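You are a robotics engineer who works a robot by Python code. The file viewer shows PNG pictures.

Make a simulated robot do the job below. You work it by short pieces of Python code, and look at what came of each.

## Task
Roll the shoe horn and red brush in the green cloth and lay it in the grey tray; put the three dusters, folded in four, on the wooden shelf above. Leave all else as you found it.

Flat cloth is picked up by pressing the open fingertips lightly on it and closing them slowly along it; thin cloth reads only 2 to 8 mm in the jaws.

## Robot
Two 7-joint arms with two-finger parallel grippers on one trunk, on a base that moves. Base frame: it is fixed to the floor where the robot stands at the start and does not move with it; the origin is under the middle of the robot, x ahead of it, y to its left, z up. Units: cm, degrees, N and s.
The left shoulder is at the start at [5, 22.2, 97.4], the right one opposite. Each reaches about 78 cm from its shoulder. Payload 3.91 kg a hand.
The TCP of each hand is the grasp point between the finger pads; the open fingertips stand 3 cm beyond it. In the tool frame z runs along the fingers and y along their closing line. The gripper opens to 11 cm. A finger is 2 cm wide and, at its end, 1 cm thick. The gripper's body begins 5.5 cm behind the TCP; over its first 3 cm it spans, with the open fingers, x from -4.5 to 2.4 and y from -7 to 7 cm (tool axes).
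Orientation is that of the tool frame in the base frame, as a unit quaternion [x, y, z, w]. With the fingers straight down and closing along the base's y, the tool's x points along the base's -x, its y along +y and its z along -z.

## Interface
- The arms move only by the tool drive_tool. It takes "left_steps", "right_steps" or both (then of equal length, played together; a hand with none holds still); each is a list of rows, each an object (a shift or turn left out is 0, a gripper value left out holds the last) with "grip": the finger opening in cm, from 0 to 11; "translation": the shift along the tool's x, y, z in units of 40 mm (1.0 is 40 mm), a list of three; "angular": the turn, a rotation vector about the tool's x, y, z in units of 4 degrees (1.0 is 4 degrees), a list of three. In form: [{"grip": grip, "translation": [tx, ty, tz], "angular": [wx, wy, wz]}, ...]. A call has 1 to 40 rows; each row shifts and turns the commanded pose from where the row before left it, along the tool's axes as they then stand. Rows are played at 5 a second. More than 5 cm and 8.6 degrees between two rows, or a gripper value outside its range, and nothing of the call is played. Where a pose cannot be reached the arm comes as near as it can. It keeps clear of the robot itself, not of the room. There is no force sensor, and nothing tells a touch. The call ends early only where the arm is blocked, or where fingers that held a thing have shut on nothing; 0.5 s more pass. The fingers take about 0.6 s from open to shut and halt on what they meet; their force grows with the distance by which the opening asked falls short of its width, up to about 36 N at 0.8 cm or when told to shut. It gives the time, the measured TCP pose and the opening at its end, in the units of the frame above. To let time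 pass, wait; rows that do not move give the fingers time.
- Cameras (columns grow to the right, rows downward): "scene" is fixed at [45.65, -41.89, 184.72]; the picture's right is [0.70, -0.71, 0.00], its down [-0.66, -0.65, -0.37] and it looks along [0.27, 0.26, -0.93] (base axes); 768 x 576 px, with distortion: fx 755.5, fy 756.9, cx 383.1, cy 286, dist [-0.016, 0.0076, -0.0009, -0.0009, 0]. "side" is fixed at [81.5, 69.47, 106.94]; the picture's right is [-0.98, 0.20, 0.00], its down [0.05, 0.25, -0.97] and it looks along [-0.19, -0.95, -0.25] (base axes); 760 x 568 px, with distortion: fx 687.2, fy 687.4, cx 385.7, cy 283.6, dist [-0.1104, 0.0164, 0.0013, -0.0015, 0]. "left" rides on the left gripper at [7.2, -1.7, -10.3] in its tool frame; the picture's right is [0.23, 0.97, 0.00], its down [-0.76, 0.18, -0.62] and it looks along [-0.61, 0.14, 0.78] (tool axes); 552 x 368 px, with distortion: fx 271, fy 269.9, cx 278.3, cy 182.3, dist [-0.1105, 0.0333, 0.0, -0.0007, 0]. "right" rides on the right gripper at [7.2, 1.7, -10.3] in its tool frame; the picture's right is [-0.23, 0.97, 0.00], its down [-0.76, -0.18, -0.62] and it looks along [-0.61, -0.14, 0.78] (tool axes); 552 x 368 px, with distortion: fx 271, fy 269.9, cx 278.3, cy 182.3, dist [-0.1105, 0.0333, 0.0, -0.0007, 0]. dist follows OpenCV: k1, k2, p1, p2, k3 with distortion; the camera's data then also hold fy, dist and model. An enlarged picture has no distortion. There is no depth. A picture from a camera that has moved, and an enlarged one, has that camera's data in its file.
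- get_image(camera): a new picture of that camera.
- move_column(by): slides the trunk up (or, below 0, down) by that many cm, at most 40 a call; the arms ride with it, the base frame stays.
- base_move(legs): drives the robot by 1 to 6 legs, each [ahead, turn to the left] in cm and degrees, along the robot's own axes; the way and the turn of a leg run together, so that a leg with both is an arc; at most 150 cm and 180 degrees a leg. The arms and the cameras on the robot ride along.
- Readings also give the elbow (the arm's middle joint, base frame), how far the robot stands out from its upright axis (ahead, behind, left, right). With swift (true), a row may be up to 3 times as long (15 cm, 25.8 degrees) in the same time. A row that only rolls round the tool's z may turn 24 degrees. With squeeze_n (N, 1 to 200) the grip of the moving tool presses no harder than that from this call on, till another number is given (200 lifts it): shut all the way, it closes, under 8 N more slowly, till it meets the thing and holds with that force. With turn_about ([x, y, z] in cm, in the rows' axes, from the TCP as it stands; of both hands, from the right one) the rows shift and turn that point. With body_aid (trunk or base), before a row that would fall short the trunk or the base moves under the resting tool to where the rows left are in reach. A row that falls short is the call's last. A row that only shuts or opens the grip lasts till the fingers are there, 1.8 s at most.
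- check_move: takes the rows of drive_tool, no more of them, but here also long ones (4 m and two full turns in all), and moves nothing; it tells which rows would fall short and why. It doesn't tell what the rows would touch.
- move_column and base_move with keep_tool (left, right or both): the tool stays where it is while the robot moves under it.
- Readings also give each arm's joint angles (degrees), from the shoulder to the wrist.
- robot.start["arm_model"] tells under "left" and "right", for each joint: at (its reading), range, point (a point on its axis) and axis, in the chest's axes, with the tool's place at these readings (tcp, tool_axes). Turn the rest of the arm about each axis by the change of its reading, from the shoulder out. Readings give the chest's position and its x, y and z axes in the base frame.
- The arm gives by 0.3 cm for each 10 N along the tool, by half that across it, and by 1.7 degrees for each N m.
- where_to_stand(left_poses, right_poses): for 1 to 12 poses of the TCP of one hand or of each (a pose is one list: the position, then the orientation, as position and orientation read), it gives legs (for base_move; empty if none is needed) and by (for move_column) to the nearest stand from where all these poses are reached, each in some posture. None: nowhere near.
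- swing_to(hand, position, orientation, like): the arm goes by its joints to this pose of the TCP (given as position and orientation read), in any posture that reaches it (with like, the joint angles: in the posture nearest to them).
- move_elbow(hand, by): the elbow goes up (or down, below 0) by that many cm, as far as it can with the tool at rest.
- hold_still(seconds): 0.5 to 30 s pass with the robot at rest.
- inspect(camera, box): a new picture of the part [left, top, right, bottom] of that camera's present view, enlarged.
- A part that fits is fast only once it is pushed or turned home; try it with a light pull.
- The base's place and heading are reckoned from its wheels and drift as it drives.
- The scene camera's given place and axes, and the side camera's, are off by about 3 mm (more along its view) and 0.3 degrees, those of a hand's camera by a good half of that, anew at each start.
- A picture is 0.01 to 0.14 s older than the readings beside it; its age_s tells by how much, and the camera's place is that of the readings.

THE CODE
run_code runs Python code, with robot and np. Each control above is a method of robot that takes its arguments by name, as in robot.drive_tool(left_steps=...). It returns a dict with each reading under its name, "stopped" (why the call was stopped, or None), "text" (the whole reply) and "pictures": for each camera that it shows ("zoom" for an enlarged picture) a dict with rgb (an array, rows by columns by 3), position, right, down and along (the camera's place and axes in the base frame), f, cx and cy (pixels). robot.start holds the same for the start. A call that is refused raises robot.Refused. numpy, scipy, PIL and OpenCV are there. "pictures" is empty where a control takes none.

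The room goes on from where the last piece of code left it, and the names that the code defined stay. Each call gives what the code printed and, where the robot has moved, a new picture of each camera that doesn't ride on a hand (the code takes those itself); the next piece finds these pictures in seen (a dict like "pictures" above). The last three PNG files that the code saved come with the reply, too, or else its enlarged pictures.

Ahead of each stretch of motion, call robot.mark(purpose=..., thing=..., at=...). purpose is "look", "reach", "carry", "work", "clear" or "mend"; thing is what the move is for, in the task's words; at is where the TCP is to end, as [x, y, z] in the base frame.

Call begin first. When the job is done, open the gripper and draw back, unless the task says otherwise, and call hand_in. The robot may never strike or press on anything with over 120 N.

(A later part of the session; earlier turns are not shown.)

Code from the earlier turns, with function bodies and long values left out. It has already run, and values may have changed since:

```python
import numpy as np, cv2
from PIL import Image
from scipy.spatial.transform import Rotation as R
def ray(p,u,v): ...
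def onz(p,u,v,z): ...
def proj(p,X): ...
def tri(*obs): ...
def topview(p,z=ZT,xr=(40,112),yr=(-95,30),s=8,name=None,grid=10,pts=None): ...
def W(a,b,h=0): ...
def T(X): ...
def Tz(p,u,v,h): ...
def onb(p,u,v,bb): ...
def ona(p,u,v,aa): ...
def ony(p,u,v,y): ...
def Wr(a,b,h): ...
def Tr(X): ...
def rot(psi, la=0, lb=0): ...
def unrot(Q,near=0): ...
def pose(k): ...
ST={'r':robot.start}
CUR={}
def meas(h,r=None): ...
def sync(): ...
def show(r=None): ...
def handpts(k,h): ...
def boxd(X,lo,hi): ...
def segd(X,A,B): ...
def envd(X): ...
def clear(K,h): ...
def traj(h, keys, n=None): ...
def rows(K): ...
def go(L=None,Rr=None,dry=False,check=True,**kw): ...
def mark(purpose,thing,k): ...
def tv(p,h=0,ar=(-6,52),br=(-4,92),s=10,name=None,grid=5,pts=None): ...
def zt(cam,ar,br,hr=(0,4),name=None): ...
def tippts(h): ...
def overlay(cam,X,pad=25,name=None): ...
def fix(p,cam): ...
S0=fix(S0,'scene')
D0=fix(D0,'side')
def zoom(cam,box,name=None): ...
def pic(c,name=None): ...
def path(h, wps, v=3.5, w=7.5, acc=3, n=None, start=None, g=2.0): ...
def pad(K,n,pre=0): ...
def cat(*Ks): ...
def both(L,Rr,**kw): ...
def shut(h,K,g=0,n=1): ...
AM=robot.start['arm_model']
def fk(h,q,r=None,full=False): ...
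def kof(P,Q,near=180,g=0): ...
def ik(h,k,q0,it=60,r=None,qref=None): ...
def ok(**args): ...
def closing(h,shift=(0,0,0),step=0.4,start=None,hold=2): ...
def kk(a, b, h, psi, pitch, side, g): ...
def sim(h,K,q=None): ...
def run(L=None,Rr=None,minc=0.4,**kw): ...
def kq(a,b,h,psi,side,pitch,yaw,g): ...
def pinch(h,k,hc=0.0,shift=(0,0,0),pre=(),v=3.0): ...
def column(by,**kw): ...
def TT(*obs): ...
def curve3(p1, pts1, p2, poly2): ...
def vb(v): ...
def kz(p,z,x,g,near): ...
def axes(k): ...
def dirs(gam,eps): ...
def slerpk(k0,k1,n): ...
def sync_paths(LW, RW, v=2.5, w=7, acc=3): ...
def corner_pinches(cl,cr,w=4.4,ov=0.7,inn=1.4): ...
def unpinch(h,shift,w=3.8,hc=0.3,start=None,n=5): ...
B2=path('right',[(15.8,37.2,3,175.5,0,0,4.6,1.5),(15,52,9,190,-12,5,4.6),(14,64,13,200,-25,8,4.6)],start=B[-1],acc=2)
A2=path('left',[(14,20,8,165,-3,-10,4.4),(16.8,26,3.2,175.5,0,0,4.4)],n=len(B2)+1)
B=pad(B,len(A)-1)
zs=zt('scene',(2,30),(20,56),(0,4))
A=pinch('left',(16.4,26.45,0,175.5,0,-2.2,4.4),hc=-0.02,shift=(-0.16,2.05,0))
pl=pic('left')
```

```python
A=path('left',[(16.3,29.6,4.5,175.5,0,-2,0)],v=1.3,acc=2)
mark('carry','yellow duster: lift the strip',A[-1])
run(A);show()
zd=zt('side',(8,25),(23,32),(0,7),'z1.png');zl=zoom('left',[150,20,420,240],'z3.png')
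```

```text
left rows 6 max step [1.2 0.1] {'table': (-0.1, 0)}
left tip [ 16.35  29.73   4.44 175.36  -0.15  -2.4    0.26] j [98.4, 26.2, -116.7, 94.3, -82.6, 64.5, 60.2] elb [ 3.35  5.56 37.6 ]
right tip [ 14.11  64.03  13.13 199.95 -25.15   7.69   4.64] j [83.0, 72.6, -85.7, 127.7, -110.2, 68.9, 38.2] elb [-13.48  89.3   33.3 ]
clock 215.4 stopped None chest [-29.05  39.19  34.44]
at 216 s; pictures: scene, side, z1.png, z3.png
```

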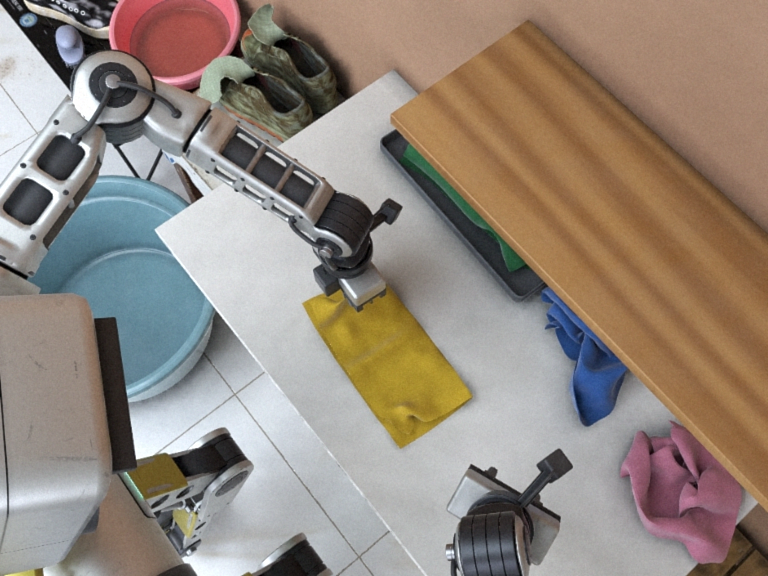

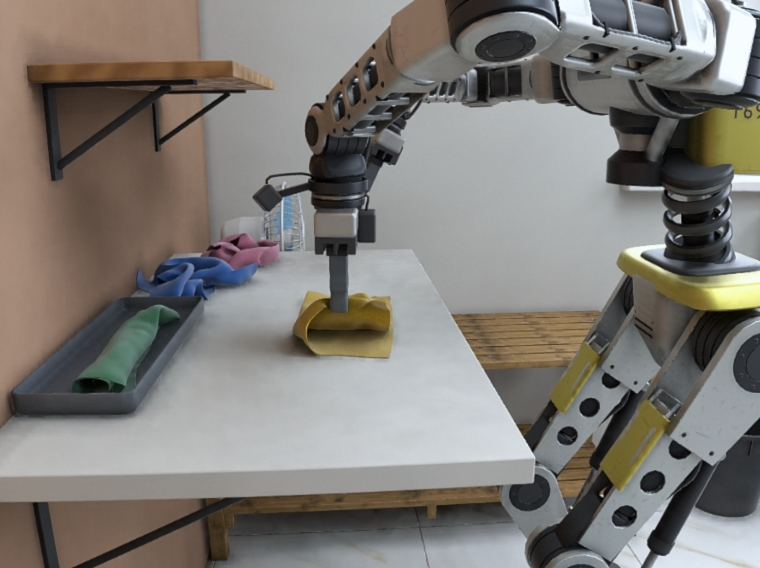

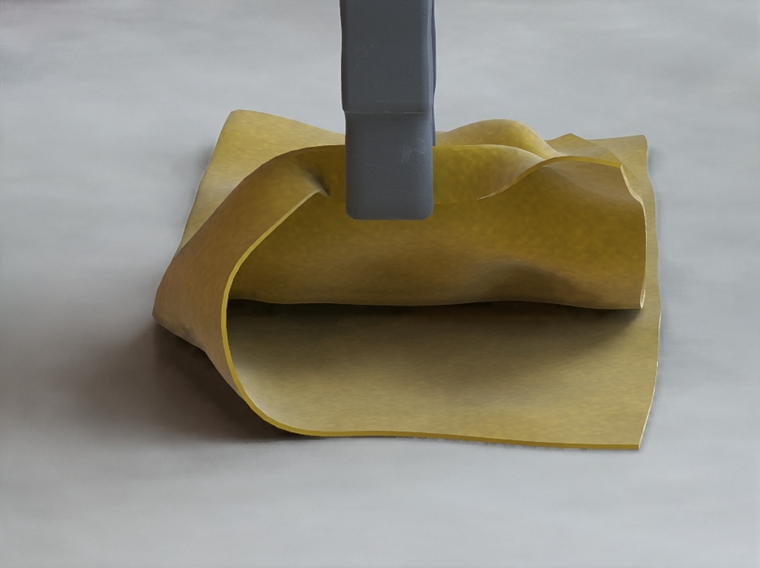

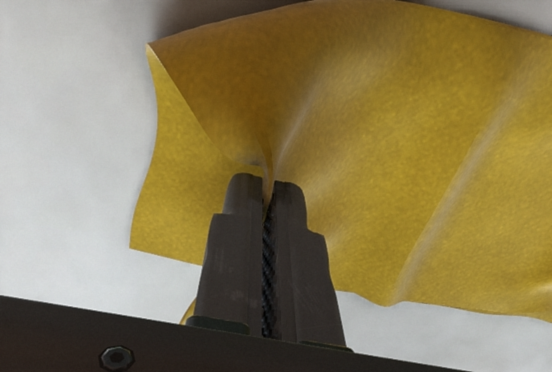

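```python
print('bottom edge',[Tz(zd,*q,0.1) for q in [(640,448),(480,440),(320,435)]])
A=path('left',[(16.3,29.3,1.6,175.5,0,-2,0),(16.3,29.2,0.75,175.5,0,-2,0,0.7)],v=1.3,acc=2)
A=cat(A,unpinch('left',(0.13,-1.75,0),w=3.8,hc=0.75,start=A[-1],n=4))
mark('mend','yellow duster: lay the top layer back',A[-1])
run(A);show()
zd=zt('side',(8,25),(23,32),(0,4),'z1.png');pl=pic('left','z3.png');zs=zt('scene',(2,30),(20,56),(0,4))
Image.fromarray(np.hstack([tv(zs,0.3,(4,28),(20,54),22,grid=2),tv(pl,0.3,(4,28),(18,40),22,grid=2)])).save('z2.png')
```

```text
bottom edge [array([10.69, 24.46,  0.1 ]), array([14.42, 25.29,  0.1 ]), array([18.19, 25.94,  0.1 ])]
left rows 11 max step [1.1 0. ] {'table': (0.6, 10)}
left tip [ 16.53  27.51   0.71 175.25  -0.15  -2.06   3.78] j [94.5, 28.0, -118.9, 92.9, -86.1, 61.2, 58.2] elb [ 3.14  4.57 35.6 ]
right tip [ 14.1   64.02  13.12 199.95 -25.15   7.69   4.64] j [83.0, 72.6, -85.8, 127.7, -110.2, 68.9, 38.2] elb [-13.48  89.3   33.3 ]
clock 217.9 stopped None chest [-29.05  39.18  34.44]
at 218 s; pictures: scene, side, z1.png, z3.png, z2.png
```

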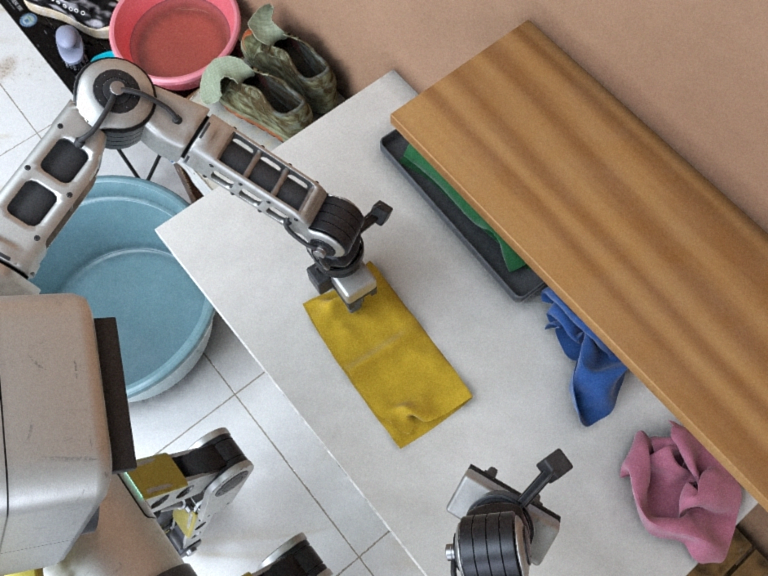

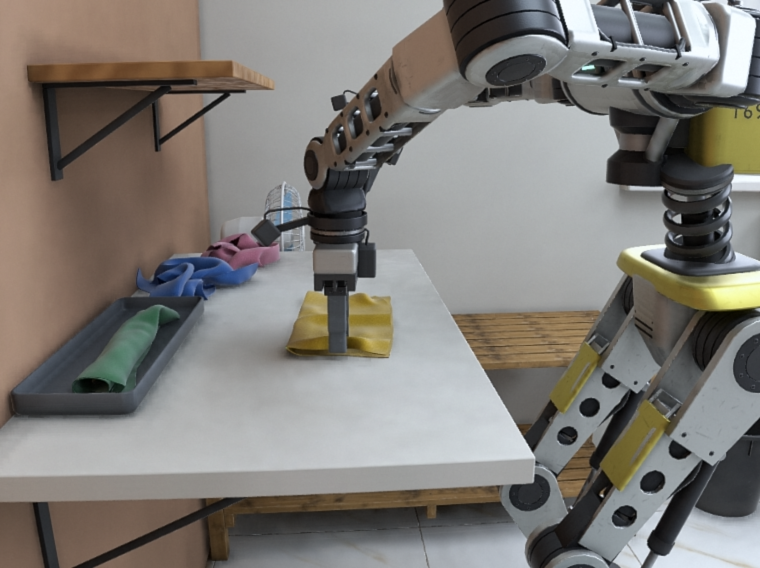

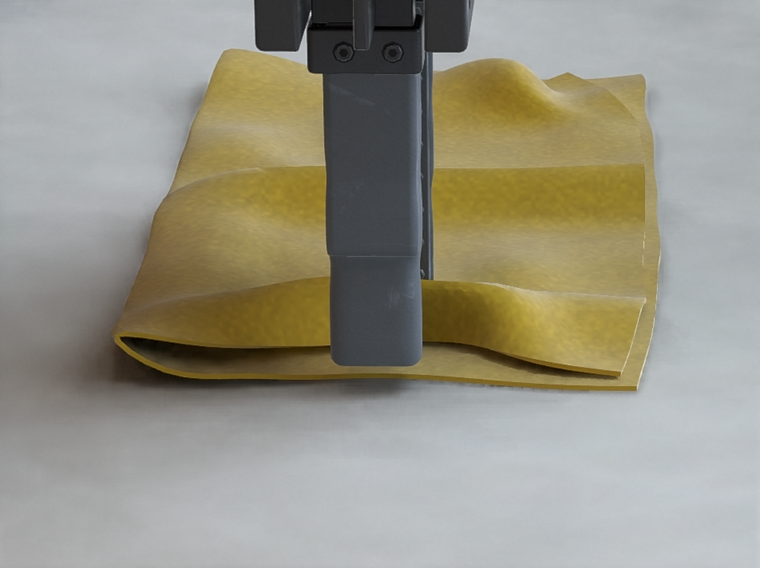

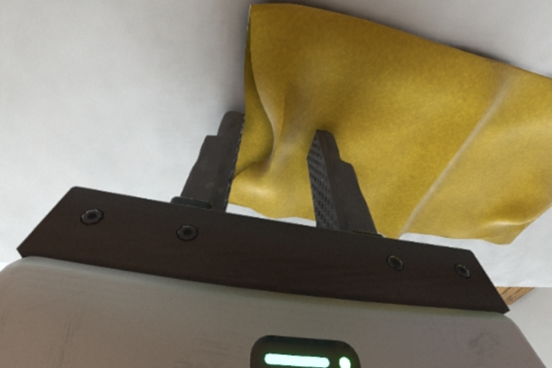

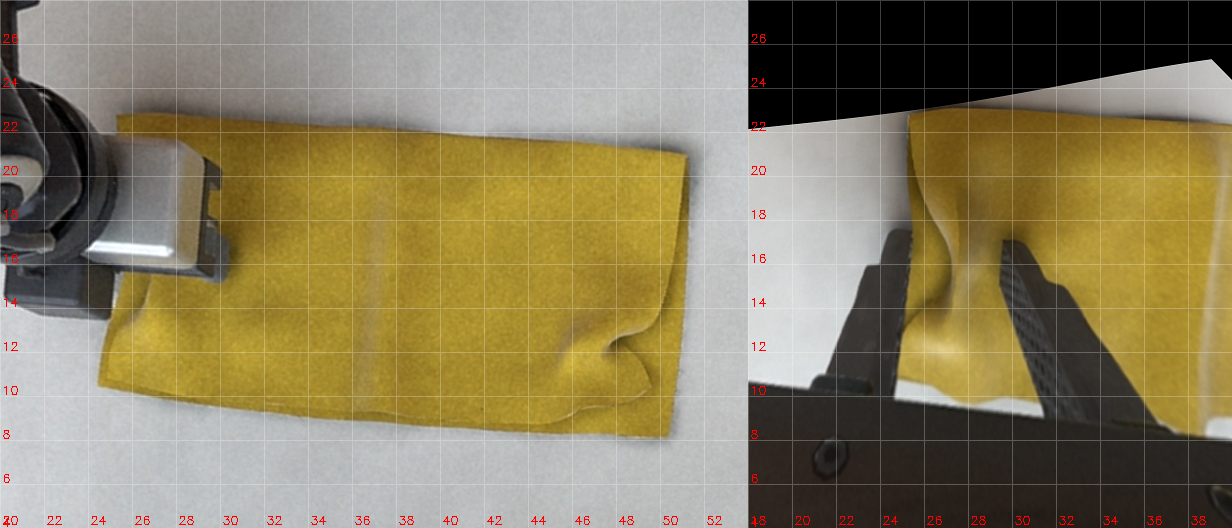

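```python
P=[np.array([16.5,28.4])]
for th in np.radians(np.linspace(10,90,9)): P.append(np.array([6.5+10*np.cos(th),28.4-10*np.sin(th)]))
for aa in np.linspace(5,-0.3,4): P.append(np.array([aa,18.4]))
tail=P[0]+15*np.array([-0.08,1]);WP=[]
for p in P[1:]:
    d=tail-p;d/=np.linalg.norm(d);tail=p+15*d;ph=np.degrees(np.arctan2(d[0],d[1]))
    u=np.radians(ph);WP.append((p[0],p[1],0.03,180+ph,-1.6*np.sin(u),-1.6*np.cos(u),3.8))
print(np.array(WP)[:,:4])
A=path('left',[(16.5,28.4,0.7,175.5,0,-1.6,3.8,0.8),(16.5,28.4,0.03,175.5,0,-1.6,3.8,0.4)],acc=1.5)
A=cat(A,path('left',WP,start=A[-1],v=1.3,w=6))
mark('work','yellow duster: slide its end over the table edge',A[-1])
run(A);show()
zd=zt('side',(-8,20),(12,40),(-6,4),'z1.png');pl=pic('left','z3.png');zs=zt('scene',(-8,26),(8,44),(0,4))
tv(zs,0.3,(-8,26),(8,44),22,'z2.png',grid=2)
```

```text
[[ 16.35  26.66   0.03 176.42]
 [ 15.9   24.98   0.03 178.33]
 [ 15.16  23.4    0.03 181.03]
 [ 14.16  21.97   0.03 184.42]
 [ 12.93  20.74   0.03 188.4 ]
 [ 11.5   19.74   0.03 192.87]
 [  9.92  19.     0.03 197.76]
 [  8.24  18.55   0.03 203.01]
 [  6.5   18.4    0.03 208.57]
 [  5.    18.4    0.03 213.36]
 [  3.23  18.4    0.03 218.64]
 [  1.47  18.4    0.03 223.54]
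 [ -0.3   18.4    0.03 228.05]]
left rows 26 max step [1.3 4. ] {'table': (-0.1, 5)}
left tip [ -0.16  18.49   0.13 227.83  -1.5   -1.16   3.81] j [91.3, 59.0, -122.3, 134.5, -113.9, 66.4, 128.3] elb [-7.11 -7.64 33.7 ]
right tip [ 14.09  64.04  13.15 199.95 -25.15   7.69   4.64] j [83.1, 72.7, -85.7, 127.7, -110.1, 69.0, 38.1] elb [-13.48  89.3   33.3 ]
clock 223.6 stopped None chest [-29.05  39.19  34.4 ]
at 225 s; pictures: scene, side, z1.png, z3.png, z2.png
```

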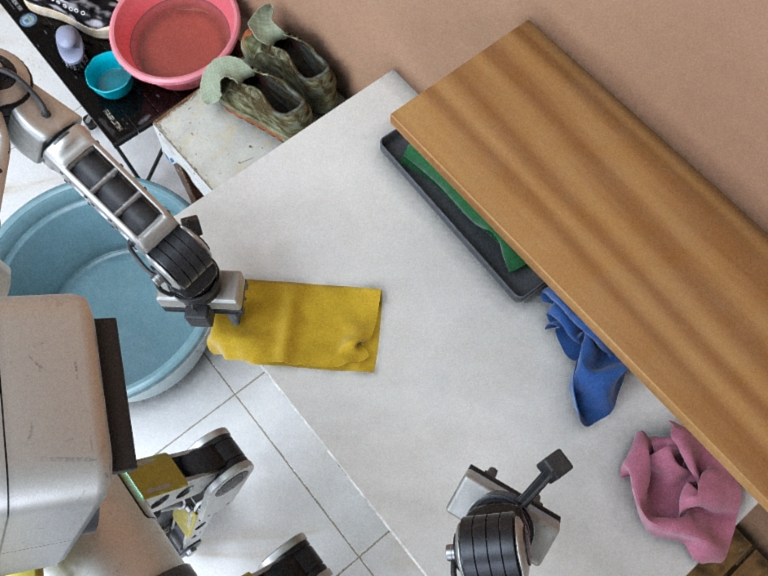

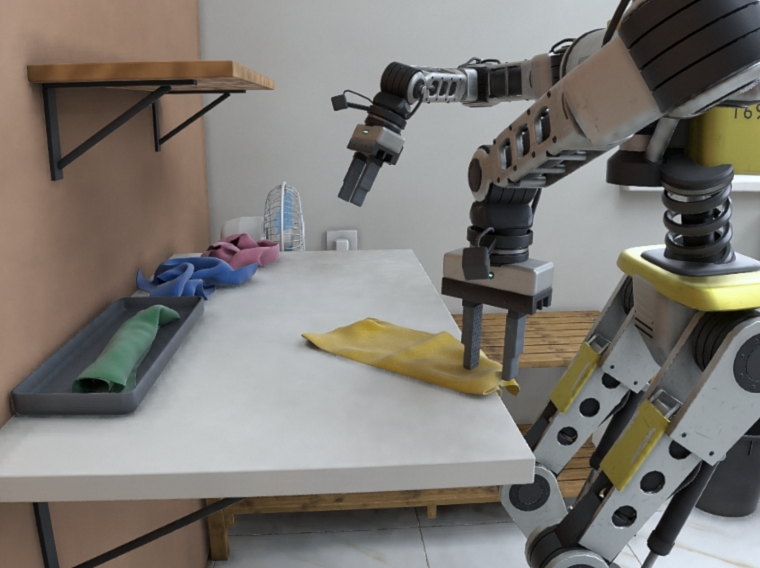

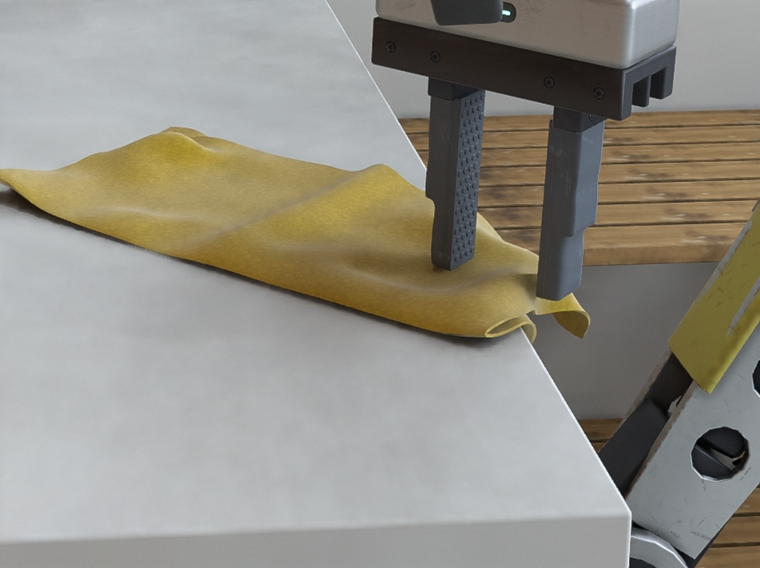

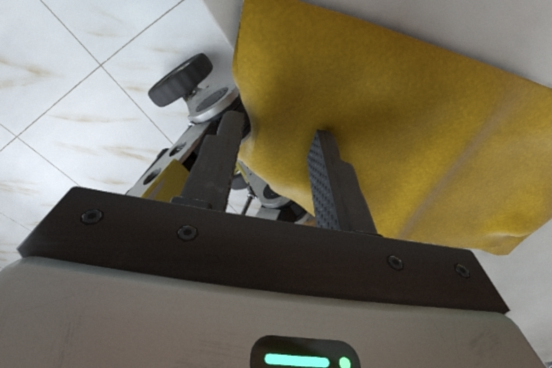

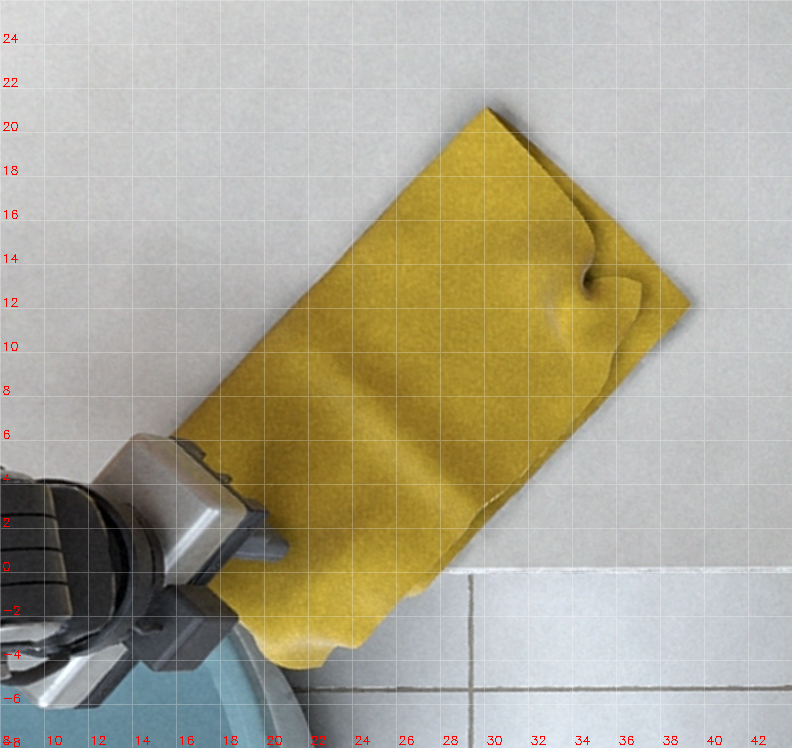

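```python
show()
p=pic('scene','s.png'); q=pic('side','d.png'); l=pic('left','l.png')
```

```text
left tip [ -0.16  18.49   0.13 227.83  -1.5   -1.16   3.81] j [91.3, 59.0, -122.3, 134.5, -113.9, 66.4, 128.3] elb [-7.11 -7.64 33.7 ]
right tip [ 14.09  64.04  13.15 199.95 -25.15   7.69   4.64] j [83.1, 72.7, -85.7, 127.7, -110.1, 69.0, 38.1] elb [-13.48  89.3   33.3 ]
clock 223.6 stopped None chest [-29.05  39.19  34.4 ]
at 226 s; pictures: s.png, d.png, l.png
```

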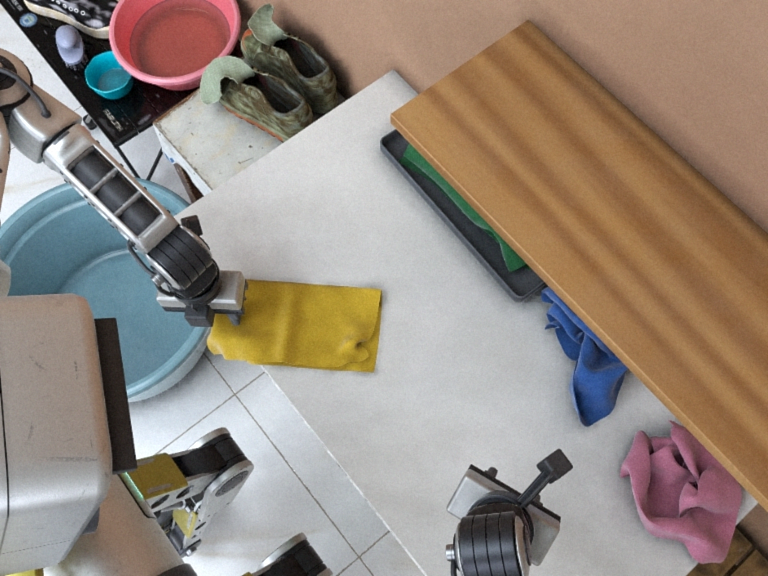

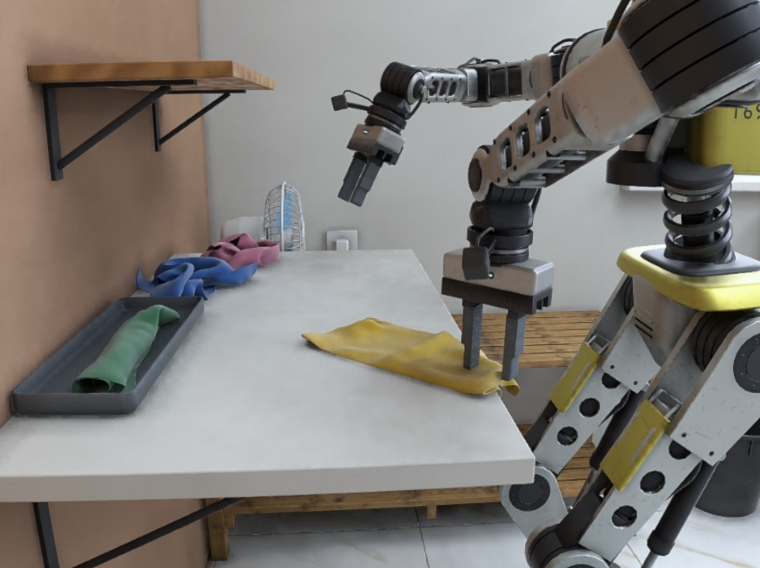

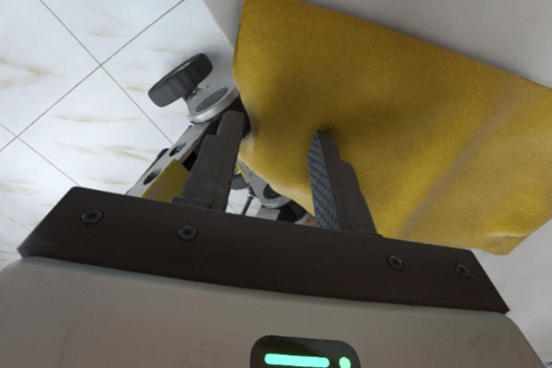

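```python
zs=zt('scene',(-8,24),(8,44),(-4,3),'zs.png'); zd=zt('side',(-8,24),(8,44),(-5,3),'zd.png')
tv(zs,0.3,(-10,26),(5,45),22,'tv.png',grid=2)
```

```text
at 226 s; pictures: zs.png, zd.png, tv.png
```

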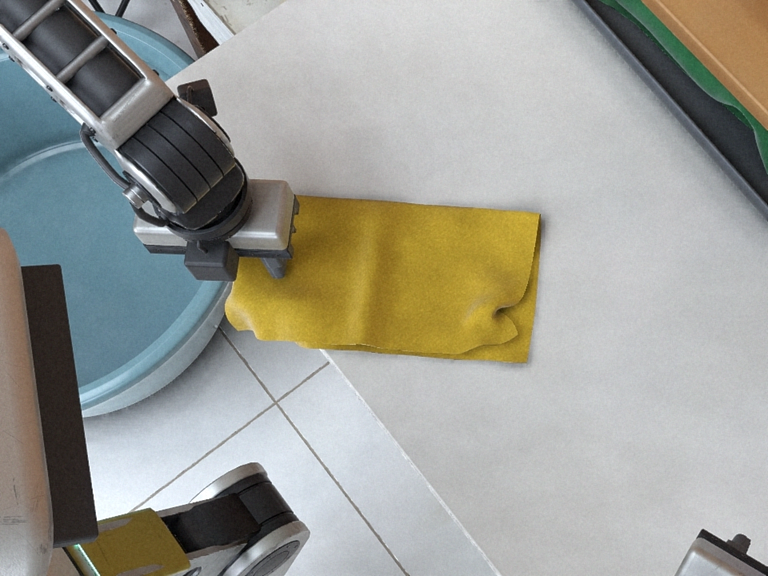

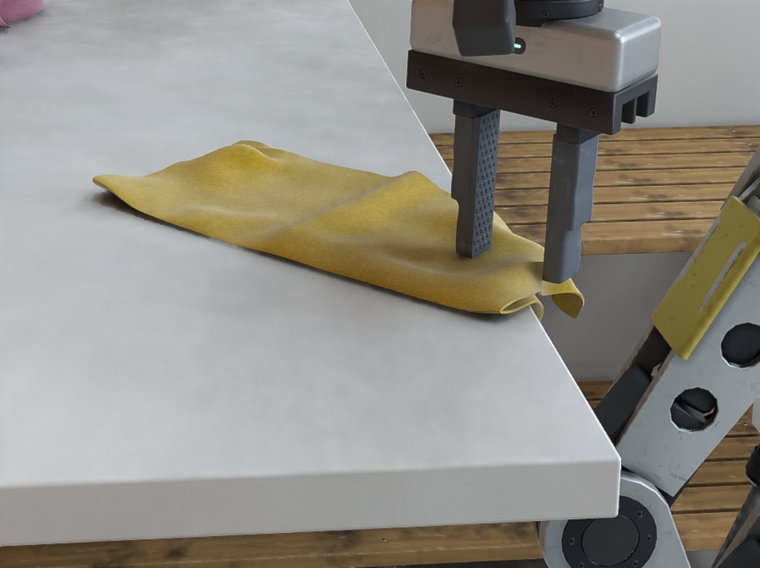

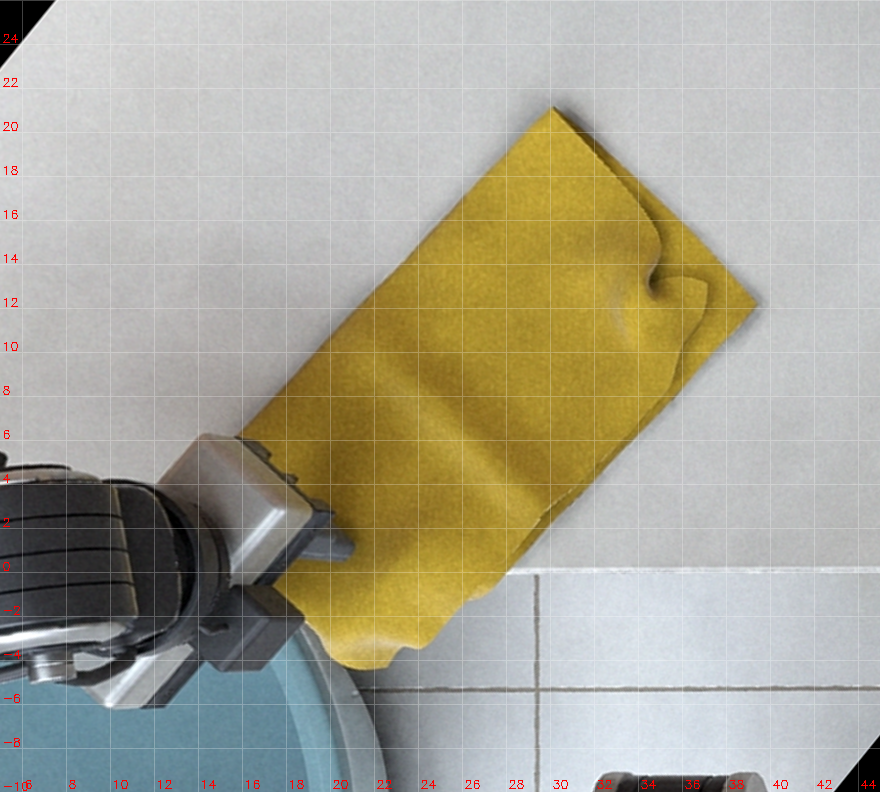

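```python
zd2=zoom('side',[455,345,545,413],'zd2.png')
zs2=zoom('scene',[180,270,300,380],'zs2.png')
zl=zoom('left',[150,0,450,230],'zl.png')
print(T(D0['position']),T(S0['position']))
```

```text
[ 17.4  -51.37  29.11] [ -5.24  63.03 106.72]
at 226 s; pictures: zd2.png, zs2.png, zl.png
```

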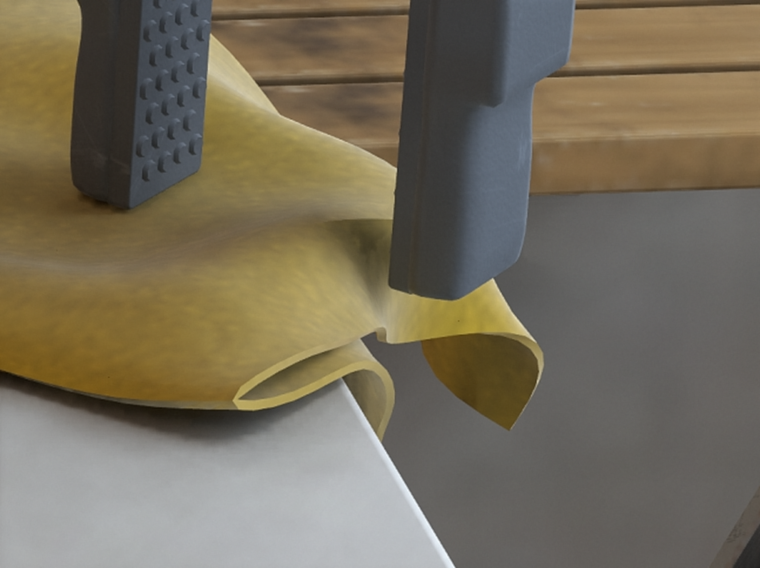

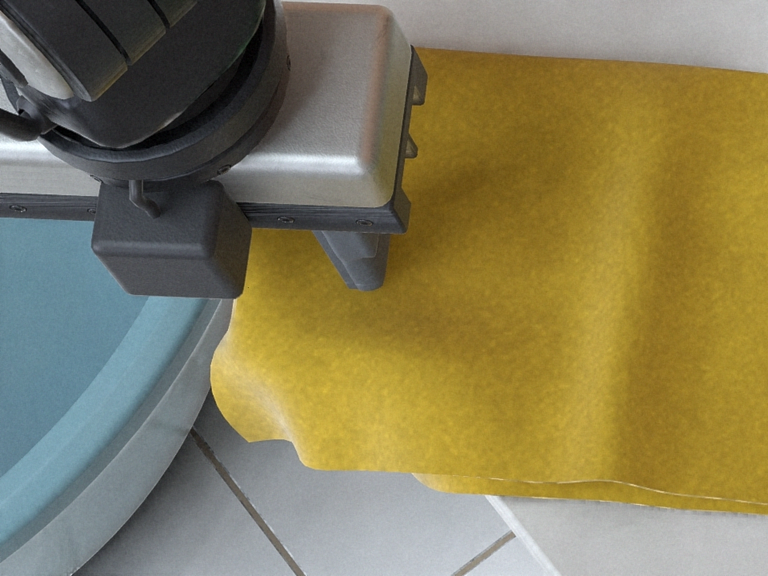

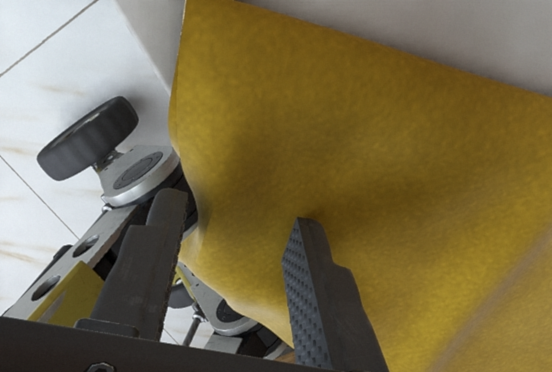

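```python
print(np.round(axes(CUR['left']),2))
es=np.array([0.726,0.687,0]);et=np.array([-0.687,0.726,0]);up=np.array([0,0,1.])
def kh(p,yaw,pit,g,near=228,sx=-1,roll=0):
    # level hand: fingers towards yaw (from +a to +b), pitched down by pit; camera on the left (sx=-1) or the right (+1)
    y,t=np.radians([yaw,pit]); z=np.array([np.cos(t)*np.cos(y),np.cos(t)*np.sin(y),-np.sin(t)]); x=sx*np.array([-np.sin(y),np.cos(y),0])
    if roll: x=R.from_rotvec(z*np.radians(roll)).apply(x)
    return kz(p,z,x,g,near)
def klow(p,yaw,pit,g,near=228,sx=-1):
    # p: centre of the lower pad's tip
    y,t=np.radians([yaw,pit]); n=np.array([np.sin(t)*np.cos(y),np.sin(t)*np.sin(y),np.cos(t)])
    return kh(np.array(p,float)+n*g/2,yaw,pit,g,near,sx)
print(AM['left']['range'])
wps=[kh((-0.6,18.1,2.2),46,85,4.0),kh((-3.6,15.0,3.2),44,50,5.5),klow((-5.6,12.4,-2.2),42,15,6.5),klow((-4.6,12.9,-3.7),42,0,6.5)]
print(np.round(wps,1))
K=path('left',wps,v=3,w=7.5)
go(K,dry=True)
np.set_printoptions(linewidth=200,suppress=True)
print(np.round(sim('left',K),0))
```

```text
[[ 0.67 -0.74 -0.  ]
 [ 0.74  0.67  0.03]
 [ 0.02  0.02 -1.  ]]
[[-66.0, 170.0], [-23.0, 147.0], [-147.0, 147.0], [2.0, 144.0], [-164.0, 164.0], [-115.0, 115.0], [-172.0, 172.0]]
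[[ -0.6  18.1   2.2 224.   -3.5  -3.6   4. ]
 [ -3.6  15.    3.2 226.  -28.8 -27.8   5.5]
 [ -5.   13.    0.9 228.  -55.7 -50.2   6.5]
 [ -4.6  12.9  -0.5 228.  -66.9 -60.2   6.5]]
left rows 16 max step [1.5 7.6] {'table': (0.1, 0)}
left hand would fall short: row 4, 5, 6, 7, 8, 9, 10, 11 (row 4: joint 4 at its end (1 is at the shoulder); short by 0.3 cm and 1.0 degrees; another posture of the arm reaches the last pose; with body_aid the robot looks for a place from which the rows are in reach)
[[  91.   59. -122.  135. -114.   66.  128.    0.   -7.   -8.   34.   -1.   18.   22.]
 [  92.   60. -122.  136. -114.   67.  127.    0.   -8.   -8.   34.   -1.   18.   23.]
 [  94.   64. -122.  138. -113.   66.  123.    0.   -9.   -9.   34.   -2.   17.   24.]
 [  94.   70. -123.  141. -117.   64.  121.    0.  -12.  -10.   34.   -3.   15.   24.]
 [  94.   79. -125.  144. -123.   58.  118.    1.  -17.  -12.   34.   -5.   13.   24.]
 [  92.   90. -127.  144. -129.   51.  111.    3.  -22.  -13.   33.   -7.    9.   23.]
 [  89.  101. -129.  144. -132.   40.  103.    3.  -28.  -13.   33.  -10.    7.   21.]
 [  85.  108. -131.  144. -132.   28.   95.    2.  -32.  -12.   34.  -13.    5.   20.]
 [  80.  112. -132.  143. -130.   14.   87.    0.  -34.  -11.   35.  -15.    4.   19.]
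 [  73.  111. -132.  139. -129.   -1.   81.    0.  -33.  -11.   36.  -17.    2.   16.]
 [  69.  108. -136.  134. -130.  -16.   80.    0.  -32.  -12.   36.  -18.    1.   14.]
 [  71.  104. -143.  127. -130.  -30.   78.    0.  -30.  -12.   35.  -20.   -0.   11.]
 [  67.   95. -147.  121. -125.  -46.   72.    0.  -26.  -13.   34.  -21.   -1.    8.]
 [  60.   85. -147.  114. -120.  -62.   69.    0.  -22.  -13.   31.  -21.   -2.    5.]
 [  55.   78. -147.  108. -117.  -74.   67.    0.  -19.  -12.   29.  -21.   -2.    2.]
 [  52.   73. -146.  104. -116.  -80.   67.    0.  -17.  -11.   27.  -21.   -2.    0.]
 [  51.   72. -146.  103. -116.  -82.   67.    0.  -17.  -11.   27.  -21.   -2.   -0.]]
at 226 s; pictures: scene, side
```

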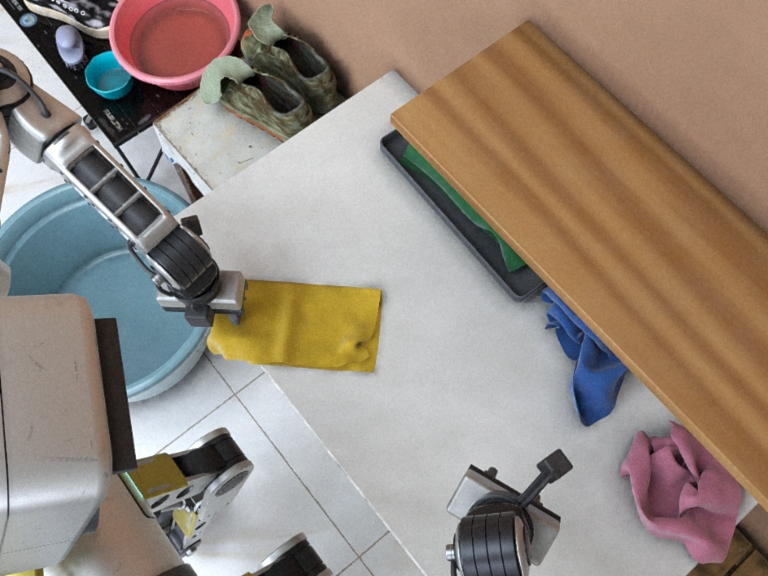

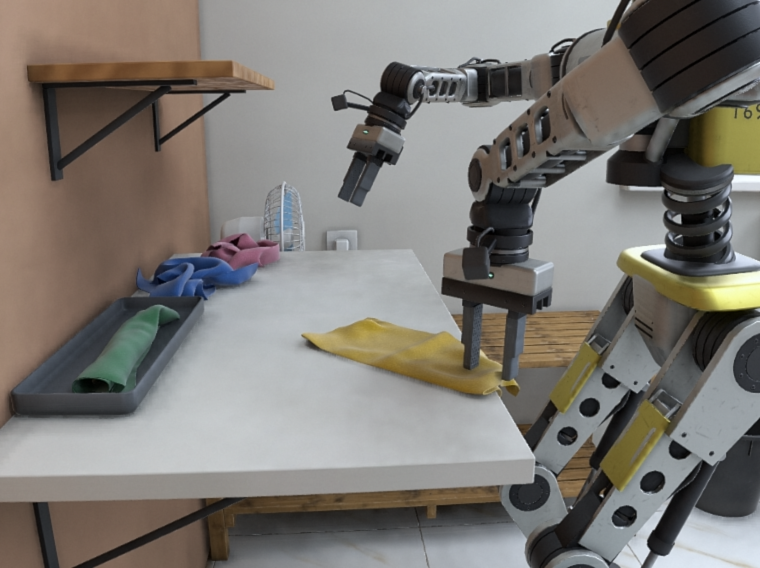

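```python
wps=[kh((-0.6,18.1,1.8),46,88,4.0),kh((-1.0,14.5,2.6),55,62,5.0),kh((-3.0,11.0,2.2),52,38,6.0),klow((-5.0,11.6,-2.8),45,12,6.5),klow((-4.6,12.9,-3.7),42,0,6.5)]
K=path('left',wps,v=3,w=7.5)
go(K,dry=True)
S=sim('left',K);print(np.round(S,0))
hook=[klow((1.6,18.6,-3.7),42,0,6.5),klow((-0.55,19.9,-3.1),43,0,6.0),klow((-0.55,19.7,-0.1),43,0,2.0),kh((-0.55,19.7,0.3),43,0,0)]
K2=path('left',hook,start=K[-1],v=2,w=7.5)
lift=[kh((3,23,6),42,10,0),kh((10,28,16),35,20,0),kh((16,32,29),20,20,0),kh((22,34,43),5,20,0),kh((32,34,50),0,20,0),kh((43,34,48),0,20,0),kh((42,34,43),0,20,0),kh((33,34,36),0,25,0)]
K3=path('left',lift,start=K2[-1],v=4.5,w=7.5)
print(len(K),len(K2),len(K3))
print(np.round(sim('left',cat(K2,K3),S[-1,:7]),0))
```

```text
left rows 18 max step [1.6 7.9] {'table': (0.1, 0)}
every row is in reach
[[  91.   59. -122.  135. -114.   66.  128.    0.   -7.   -8.   34.   -1.   18.   22.]
 [  92.   60. -122.  135. -113.   67.  127.    0.   -7.   -8.   34.   -1.   18.   23.]
 [  94.   61. -122.  137. -111.   68.  123.    0.   -8.   -8.   34.   -1.   18.   24.]
 [  95.   65. -123.  138. -112.   66.  118.    0.  -10.   -9.   35.   -2.   16.   24.]
 [  95.   73. -124.  140. -115.   61.  110.    0.  -14.  -11.   34.   -3.   14.   24.]
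 [  95.   84. -126.  141. -117.   54.   99.    0.  -19.  -12.   34.   -5.   10.   24.]
 [  94.   94. -127.  141. -115.   45.   86.    0.  -24.  -13.   33.   -6.    7.   23.]
 [  93.  101. -128.  139. -109.   37.   73.    0.  -28.  -13.   33.   -8.    5.   21.]
 [  90.  107. -129.  136.  -97.   30.   55.    0.  -31.  -12.   33.  -10.    2.   20.]
 [  91.  113. -132.  133.  -78.   26.   31.    0.  -34.  -11.   33.  -12.   -1.   18.]
 [  98.  119. -140.  129.  -63.   28.   11.    0.  -37.  -10.   31.  -13.   -2.   16.]
 [ 105.  126. -146.  126.  -56.   32.   -1.    0.  -40.   -8.   28.  -15.   -3.   14.]
 [ 111.  134. -147.  123.  -51.   37.   -9.    3.  -42.   -5.   26.  -16.   -5.   13.]
 [ 121.  147. -147.  119.  -58.   50.   -9.    4.  -44.   -0.   21.  -17.   -5.   11.]
 [ 121.  147. -147.  116.  -49.   50.  -19.    6.  -44.   -0.   20.  -18.   -7.   10.]
 [ 123.  147. -147.  112.  -41.   53.  -28.    9.  -43.   -0.   20.  -18.   -8.    9.]
 [ 125.  147. -147.  109.  -36.   55.  -34.   11.  -43.   -0.   19.  -18.   -9.    8.]
 [ 126.  147. -147.  108.  -34.   57.  -37.   13.  -43.   -0.   19.  -18.   -9.    8.]
 [ 126.  147. -147.  107.  -33.   58.  -38.   13.  -43.   -0.   19.  -17.   -9.    8.]]
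19 13 29
[[ 126.  147. -147.  107.  -33.   58.  -38.   13.  -43.   -0.   19.  -17.   -9.    8.]
 [ 127.  147. -147.  108.  -34.   57.  -38.   13.  -42.   -0.   18.  -17.   -9.    8.]
 [ 129.  147. -147.  109.  -35.   54.  -36.   14.  -42.   -0.   18.  -16.   -9.    9.]
 [ 132.  147. -147.  110.  -38.   51.  -33.   16.  -41.   -0.   17.  -14.   -8.   10.]
 [ 134.  147. -147.  112.  -40.   48.  -32.   17.  -40.   -0.   16.  -13.   -8.   11.]
 [ 134.  147. -147.  114.  -41.   46.  -32.   19.  -40.   -0.   16.  -13.   -7.   11.]
 [ 134.  147. -147.  116.  -41.   43.  -32.   20.  -40.   -0.   16.  -13.   -6.   12.]
 [ 130.  147. -147.  118.  -39.   43.  -36.   20.  -42.   -0.   17.  -14.   -6.   12.]
 [ 129.  147. -147.  119.  -39.   43.  -36.   20.  -42.   -0.   18.  -14.   -5.   12.]
 [ 129.  147. -147.  120.  -39.   42.  -35.   19.  -42.   -0.   18.  -14.   -5.   12.]
 [ 129.  147. -147.  120.  -39.   42.  -35.   19.  -42.   -0.   18.  -14.   -5.   12.]
 [ 129.  147. -147.  119.  -39.   43.  -35.   19.  -42.   -0.   18.  -14.   -5.   12.]
 [ 129.  147. -147.  119.  -39.   43.  -36.   19.  -42.   -0.   18.  -14.   -5.   12.]
 [ 129.  147. -147.  121.  -40.   41.  -34.   19.  -42.   -0.   18.  -14.   -5.   13.]
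 [ 128.  147. -147.  125.  -46.   36.  -27.   18.  -42.   -0.   18.  -14.   -3.   14.]
 [ 128.  147. -147.  132.  -59.   28.  -11.   18.  -42.   -0.   18.  -13.   -1.   16.]
 [ 124.  131. -147.  142.  -55.    5.   -8.   20.  -39.   -6.   22.  -11.    3.   21.]
 [  87.   75. -147.  139.  -70.  -43.   35.    0.  -15.  -11.   32.  -11.   11.   15.]
 [  94.   72. -144.  144.  -50.  -43.   24.    0.  -14.  -11.   33.   -9.   13.   19.]
 [ 102.   68. -142.  144.  -31.  -46.   17.    2.  -11.  -10.   35.   -6.   15.   22.]
 [ 110.   62. -139.  144.  -14.  -50.   14.    4.   -9.   -9.   38.   -4.   17.   25.]
 [ 115.   55. -134.  144.   -1.  -56.   14.    4.   -7.   -7.   41.   -3.   19.   29.]
 [ 120.   49. -128.  144.   10.  -62.   16.    3.   -6.   -5.   44.   -3.   22.   32.]
 [ 125.   44. -123.  144.   21.  -65.   17.    1.   -5.   -3.   46.   -3.   24.   35.]
 [ 130.   40. -118.  141.   32.  -66.   17.    0.   -5.   -1.   49.   -3.   26.   38.]
 [ 134.   36. -115.  136.   43.  -67.   15.    0.   -5.    1.   51.   -2.   28.   42.]
 [ 138.   32. -112.  129.   51.  -69.   12.    0.   -6.    3.   53.   -1.   30.   46.]
 [ 140.   29. -110.  122.   57.  -69.    8.    0.   -6.    4.   55.    0.   32.   49.]
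 [ 141.   27. -110.  115.   62.  -69.    4.    0.   -6.    5.   55.    2.   32.   52.]
 [ 141.   24. -109.  105.   65.  -68.   -2.    0.   -6.    6.   56.    5.   33.   54.]
 [ 140.   21. -109.   95.   67.  -66.   -8.    0.   -5.    8.   56.    8.   34.   57.]
 [ 137.   18. -110.   86.   68.  -63.  -13.    0.   -4.   10.   55.   11.   34.   58.]
 [ 133.   14. -111.   75.   68.  -59.  -18.    0.   -2.   12.   54.   16.   34.   57.]
 [ 128.    9. -111.   62.   69.  -54.  -25.    0.   -0.   14.   52.   20.   34.   57.]
 [ 124.    7. -111.   55.   70.  -52.  -28.    0.    1.   15.   51.   22.   34.   56.]
 [ 124.   10. -114.   64.   64.  -51.  -19.    0.    1.   14.   50.   22.   34.   52.]
 [ 124.   12. -116.   72.   59.  -52.  -11.    0.    1.   13.   50.   20.   34.   49.]
 [ 124.   15. -117.   81.   56.  -55.   -4.    0.    1.   11.   50.   18.   34.   47.]
 [ 126.   17. -117.   89.   55.  -58.    0.    0.    0.   10.   51.   16.   34.   46.]
 [ 127.   18. -117.   94.   56.  -60.    2.    0.   -0.    9.   51.   14.   34.   45.]
 [ 127.   19. -117.   96.   56.  -61.    3.    0.   -1.    9.   51.   13.   34.   45.]]
at 226 s; pictures: scene, side
```

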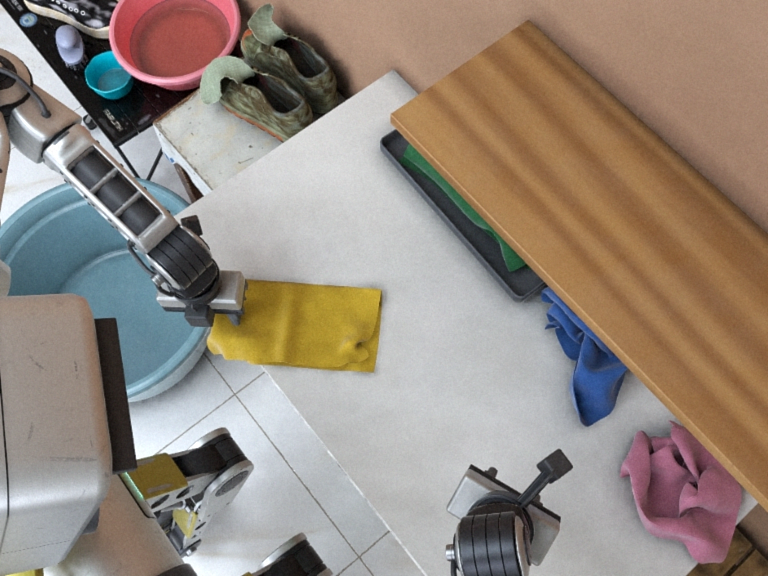

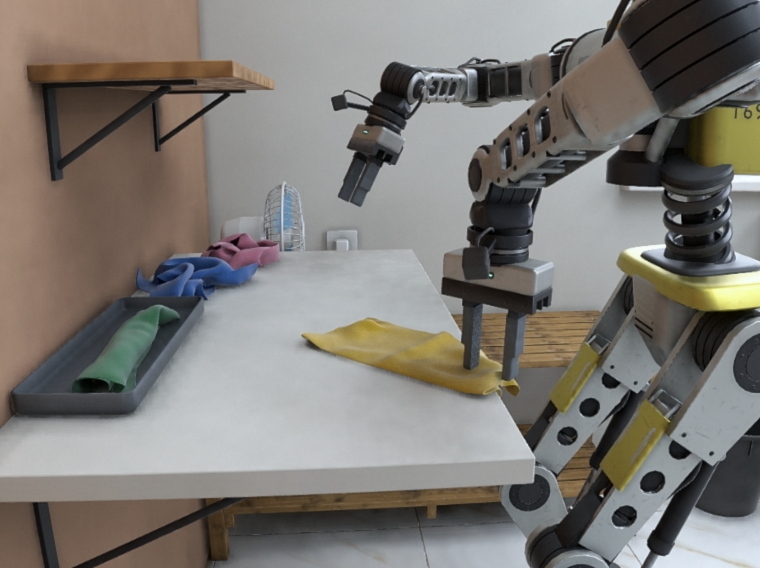

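```python
def postures(h,k,N=300,seed=0,r=None):
    rng=np.random.default_rng(seed);lo,hi=np.array(AM[h]['range']).T;out=[]
    for _ in range(N):
        q,e=ik(h,k,rng.uniform(lo,hi),it=40,r=r)
        if e<0.1:
            P,Q,pts,_a=fk(h,q,r,True); out.append(np.concatenate([q,[min((q-lo).min(),(hi-q).min())],Tr(pts[3])]))
    return np.array(out)
PP=postures('left',wps[-1],250)
PP=PP[np.argsort(PP[:,8])]
print(np.round(PP[(PP[:,9]<15)][::2],0))
for j in range(7): print({k:(np.round(AM['left'][k][j],2)) for k in ('at','point','axis')})
```

```text
[[ -49.   18.   22.  103.  -43.   64.  -31.   17.  -44.    7.   15.]
 [ -48.   16.   24.  103.  -45.   66.  -30.   18.  -44.    8.   14.]
 [ -51.   24.   17.  103.  -35.   60.  -38.   15.  -44.    4.   16.]
 [ -52.   27.   16.  103.  149.  -59.  140.   14.  -44.    3.   17.]
 [ -45.    9.   29.  103.  127.  -72.  156.   16.  -43.   11.   12.]
 [ -54.   32.   12.  103.  -24.   56.  -46.   12.  -43.    1.   18.]
 [ -55.   37.    8.  103.  164.  -54.  128.    0.  -42.   -1.   19.]
 [ -55.   37.    8.  103.  164.  -54.  128.    0.  -42.   -1.   19.]
 [ -55.   39.    7.  103.  -13.   54.  -55.   11.  -42.   -2.   20.]
 [ -56.   43.    4.  103.   -7.   53.  -60.   10.  -41.   -3.   21.]
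 [ -55.   54.   -6.  103.   11.   53.  -74.   11.  -37.   -7.   23.]
 [ -55.   58.   -9.  103. -164.  -54.  102.    0.  -36.   -8.   23.]
 [ -54.   60.  -12.  103.   20.   55.  -81.   12.  -35.   -9.   24.]
 [ -53.   62.  -15.  103. -157.  -56.   96.    7.  -34.   -9.   24.]
 [ -52.   63.  -16.  103.   25.   56.  -85.   14.  -34.   -9.   24.]
 [ -44.   70.  -30.  103.   35.   60.  -93.   22.  -30.  -11.   25.]
 [ 138.  108.  147.  103.   37.   61.  -95.    0.  -30.  -11.   26.]
 [ 138.  108.  147.  103.   37.   61.  -95.    0.  -30.  -11.   26.]
 [ 141.  107.  143.  103. -141.  -62.   84.    4.  -29.  -11.   26.]
 [ 143.  106.  139.  103.   40.   63.  -97.    8.  -28.  -11.   26.]
 [ 149.  105.  133.  103.   42.   64.  -99.   14.  -27.  -11.   26.]
 [ 151.  104.  130.  103. -137.  -65.   80.   17.  -27.  -11.   26.]
 [ -27.   76.  -53.  103.   44.   65. -100.   39.  -27.  -12.   26.]
 [ 158.  103.  121.  103.   46.   66. -101.   12.  -26.  -12.   26.]
 [ -21.   77.  -60.  103. -134.  -66.   79.   30.  -26.  -12.   26.]
 [ 169.  102.  109.  103.   48.   68. -103.    1.  -25.  -12.   26.]
 [ 170.  102.  107.  103.   49.   68. -103.    0.  -25.  -12.   26.]
 [ 170.  102.  107.  103. -131.  -68.   77.    0.  -25.  -12.   26.]
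 [  -6.   78.  -77.  103.   50.   69. -104.   41.  -24.  -12.   26.]
 [   0.   78.  -85.  103. -129.  -70.   75.   35.  -24.  -12.   27.]
 [   8.   78.  -94.  103.   53.   71. -106.   41.  -23.  -12.   27.]
 [  14.   78. -101.  103. -126.  -72.   73.   38.  -22.  -12.   27.]
 [  21.   78. -109.  103. -125.  -73.   72.   38.  -22.  -12.   27.]
 [  33.   77. -123.  103. -122.  -76.   71.   24.  -20.  -12.   27.]
 [  41.   75. -132.  103. -120.  -78.   69.   15.  -19.  -11.   27.]
 [  42.   75. -133.  103. -120.  -78.   69.   14.  -19.  -11.   27.]
 [  45.   74. -138.  103. -118.  -79.   68.    9.  -18.  -11.   27.]
 [  52.   72. -147.  103. -116.  -82.   67.    0.  -17.  -11.   27.]
 [  52.   72. -147.  103. -116.  -82.   67.    0.  -17.  -11.   27.]
 [  52.   72. -147.  103. -116.  -82.   67.    0.  -17.  -11.   27.]]
{'at': np.float64(124.64), 'point': array([ 5.  , 15.78,  0.  ]), 'axis': array([ 0., -1.,  0.])}
{'at': np.float64(12.99), 'point': array([ 5.  , 22.22,  0.  ]), 'axis': array([-0.57,  0.  ,  0.82])}
{'at': np.float64(-102.37), 'point': array([12.16, 24.23,  4.94]), 'axis': array([-0.8 , -0.22, -0.55])}
{'at': np.float64(71.48), 'point': array([29.46, 27.01, 16.38]), 'axis': array([ 0.52,  0.21, -0.83])}
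{'at': np.float64(-56.92), 'point': array([35.78, 20.38, 18.63]), 'axis': array([-0.54,  0.83, -0.13])}
{'at': np.float64(97.28), 'point': array([46.39,  4.11, 21.12]), 'axis': array([0.84, 0.55, 0.  ])}
{'at': np.float64(-123.06), 'point': array([46.39,  4.11, 15.62]), 'axis': array([-0.,  0.,  1.])}
at 226 s; pictures: none, as the robot has not moved
```

```python
def kfrom(h,q,g,near,r=None):
    P,Q=fk(h,q,r)[:2]; return np.array([*Tr(P+3*Q.apply([0,0,1.])),*unrot(Q,near),g])
q0=np.array(ST['r']['left_joint angles'])
k1=kh((-0.6,18.1,2.5),46,88,5.0);q1,_=ik('left',k1,q0)
q2,e=ik('left',wps[-1],[21,78,-109,103,-126,-73,72]);print(q1,q2,e)
near=228
for t in np.linspace(0,1,11):
    q=q1+(q2-q1)*t;k=kfrom('left',q,6.5,near);near=k[3];X,w=handpts(k,'left')
    print(np.round(k,1),np.round(axes(k)[2],2),'table',round(envd(X)['table'].min(),1),'wrist',np.round(w))
```

```text
[  95.32   61.87 -121.58  137.6  -110.     68.62  122.87] [  21.12   77.98 -108.65  102.69 -124.84  -73.43   72.32] 0.006939865745848836
[ -0.6  18.1   2.5 224.   -1.4  -1.4   6.5] [ 0.02  0.03 -1.  ] table 2.6 wrist [-1. 18. 24.]
[ -0.4  21.6   0.1 223.4  -1.2 -14.    6.5] [ 0.02  0.24 -0.97] table 0.5 wrist [-1. 16. 21.]
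[ -0.   24.4  -1.6 223.6  -3.  -25.5   6.5] [ 0.05  0.43 -0.9 ] table -0.8 wrist [-1. 15. 18.]
[  0.6  26.2  -2.8 224.3  -6.9 -35.7   6.5] [ 0.11  0.58 -0.81] table -1.0 wrist [-2. 13. 15.]
[  1.2  26.8  -3.5 225.4 -12.8 -44.2   6.5] [ 0.2   0.69 -0.69] table -1.2 wrist [-3. 12. 12.]
[  1.6  26.4  -3.9 226.6 -20.4 -50.9   6.5] [ 0.3   0.76 -0.58] table -1.2 wrist [-5. 10.  9.]
[  1.6  25.   -4.1 227.8 -29.1 -55.6   6.5] [ 0.41  0.79 -0.46] table -1.0 wrist [-7.  8.  6.]
[  1.1  22.7  -3.8 228.7 -38.6 -58.6   6.5] [ 0.52  0.79 -0.34] table -1.1 wrist [-10.   5.   4.]
[ -0.1  19.8  -3.2 229.1 -48.3 -60.1   6.5] [ 0.61  0.76 -0.22] table -0.3 wrist [-14.   3.   2.]
[ -2.   16.5  -2.1 228.9 -57.8 -60.5   6.5] [ 0.69  0.72 -0.11] table 1.3 wrist [-17.   1.   0.]
[ -4.6  12.9  -0.4 228.  -66.9 -60.2   6.5] [0.74 0.67 0.  ] table 4.1 wrist [-21.  -2.  -0.]
at 226 s; pictures: none, as the robot has not moved
```

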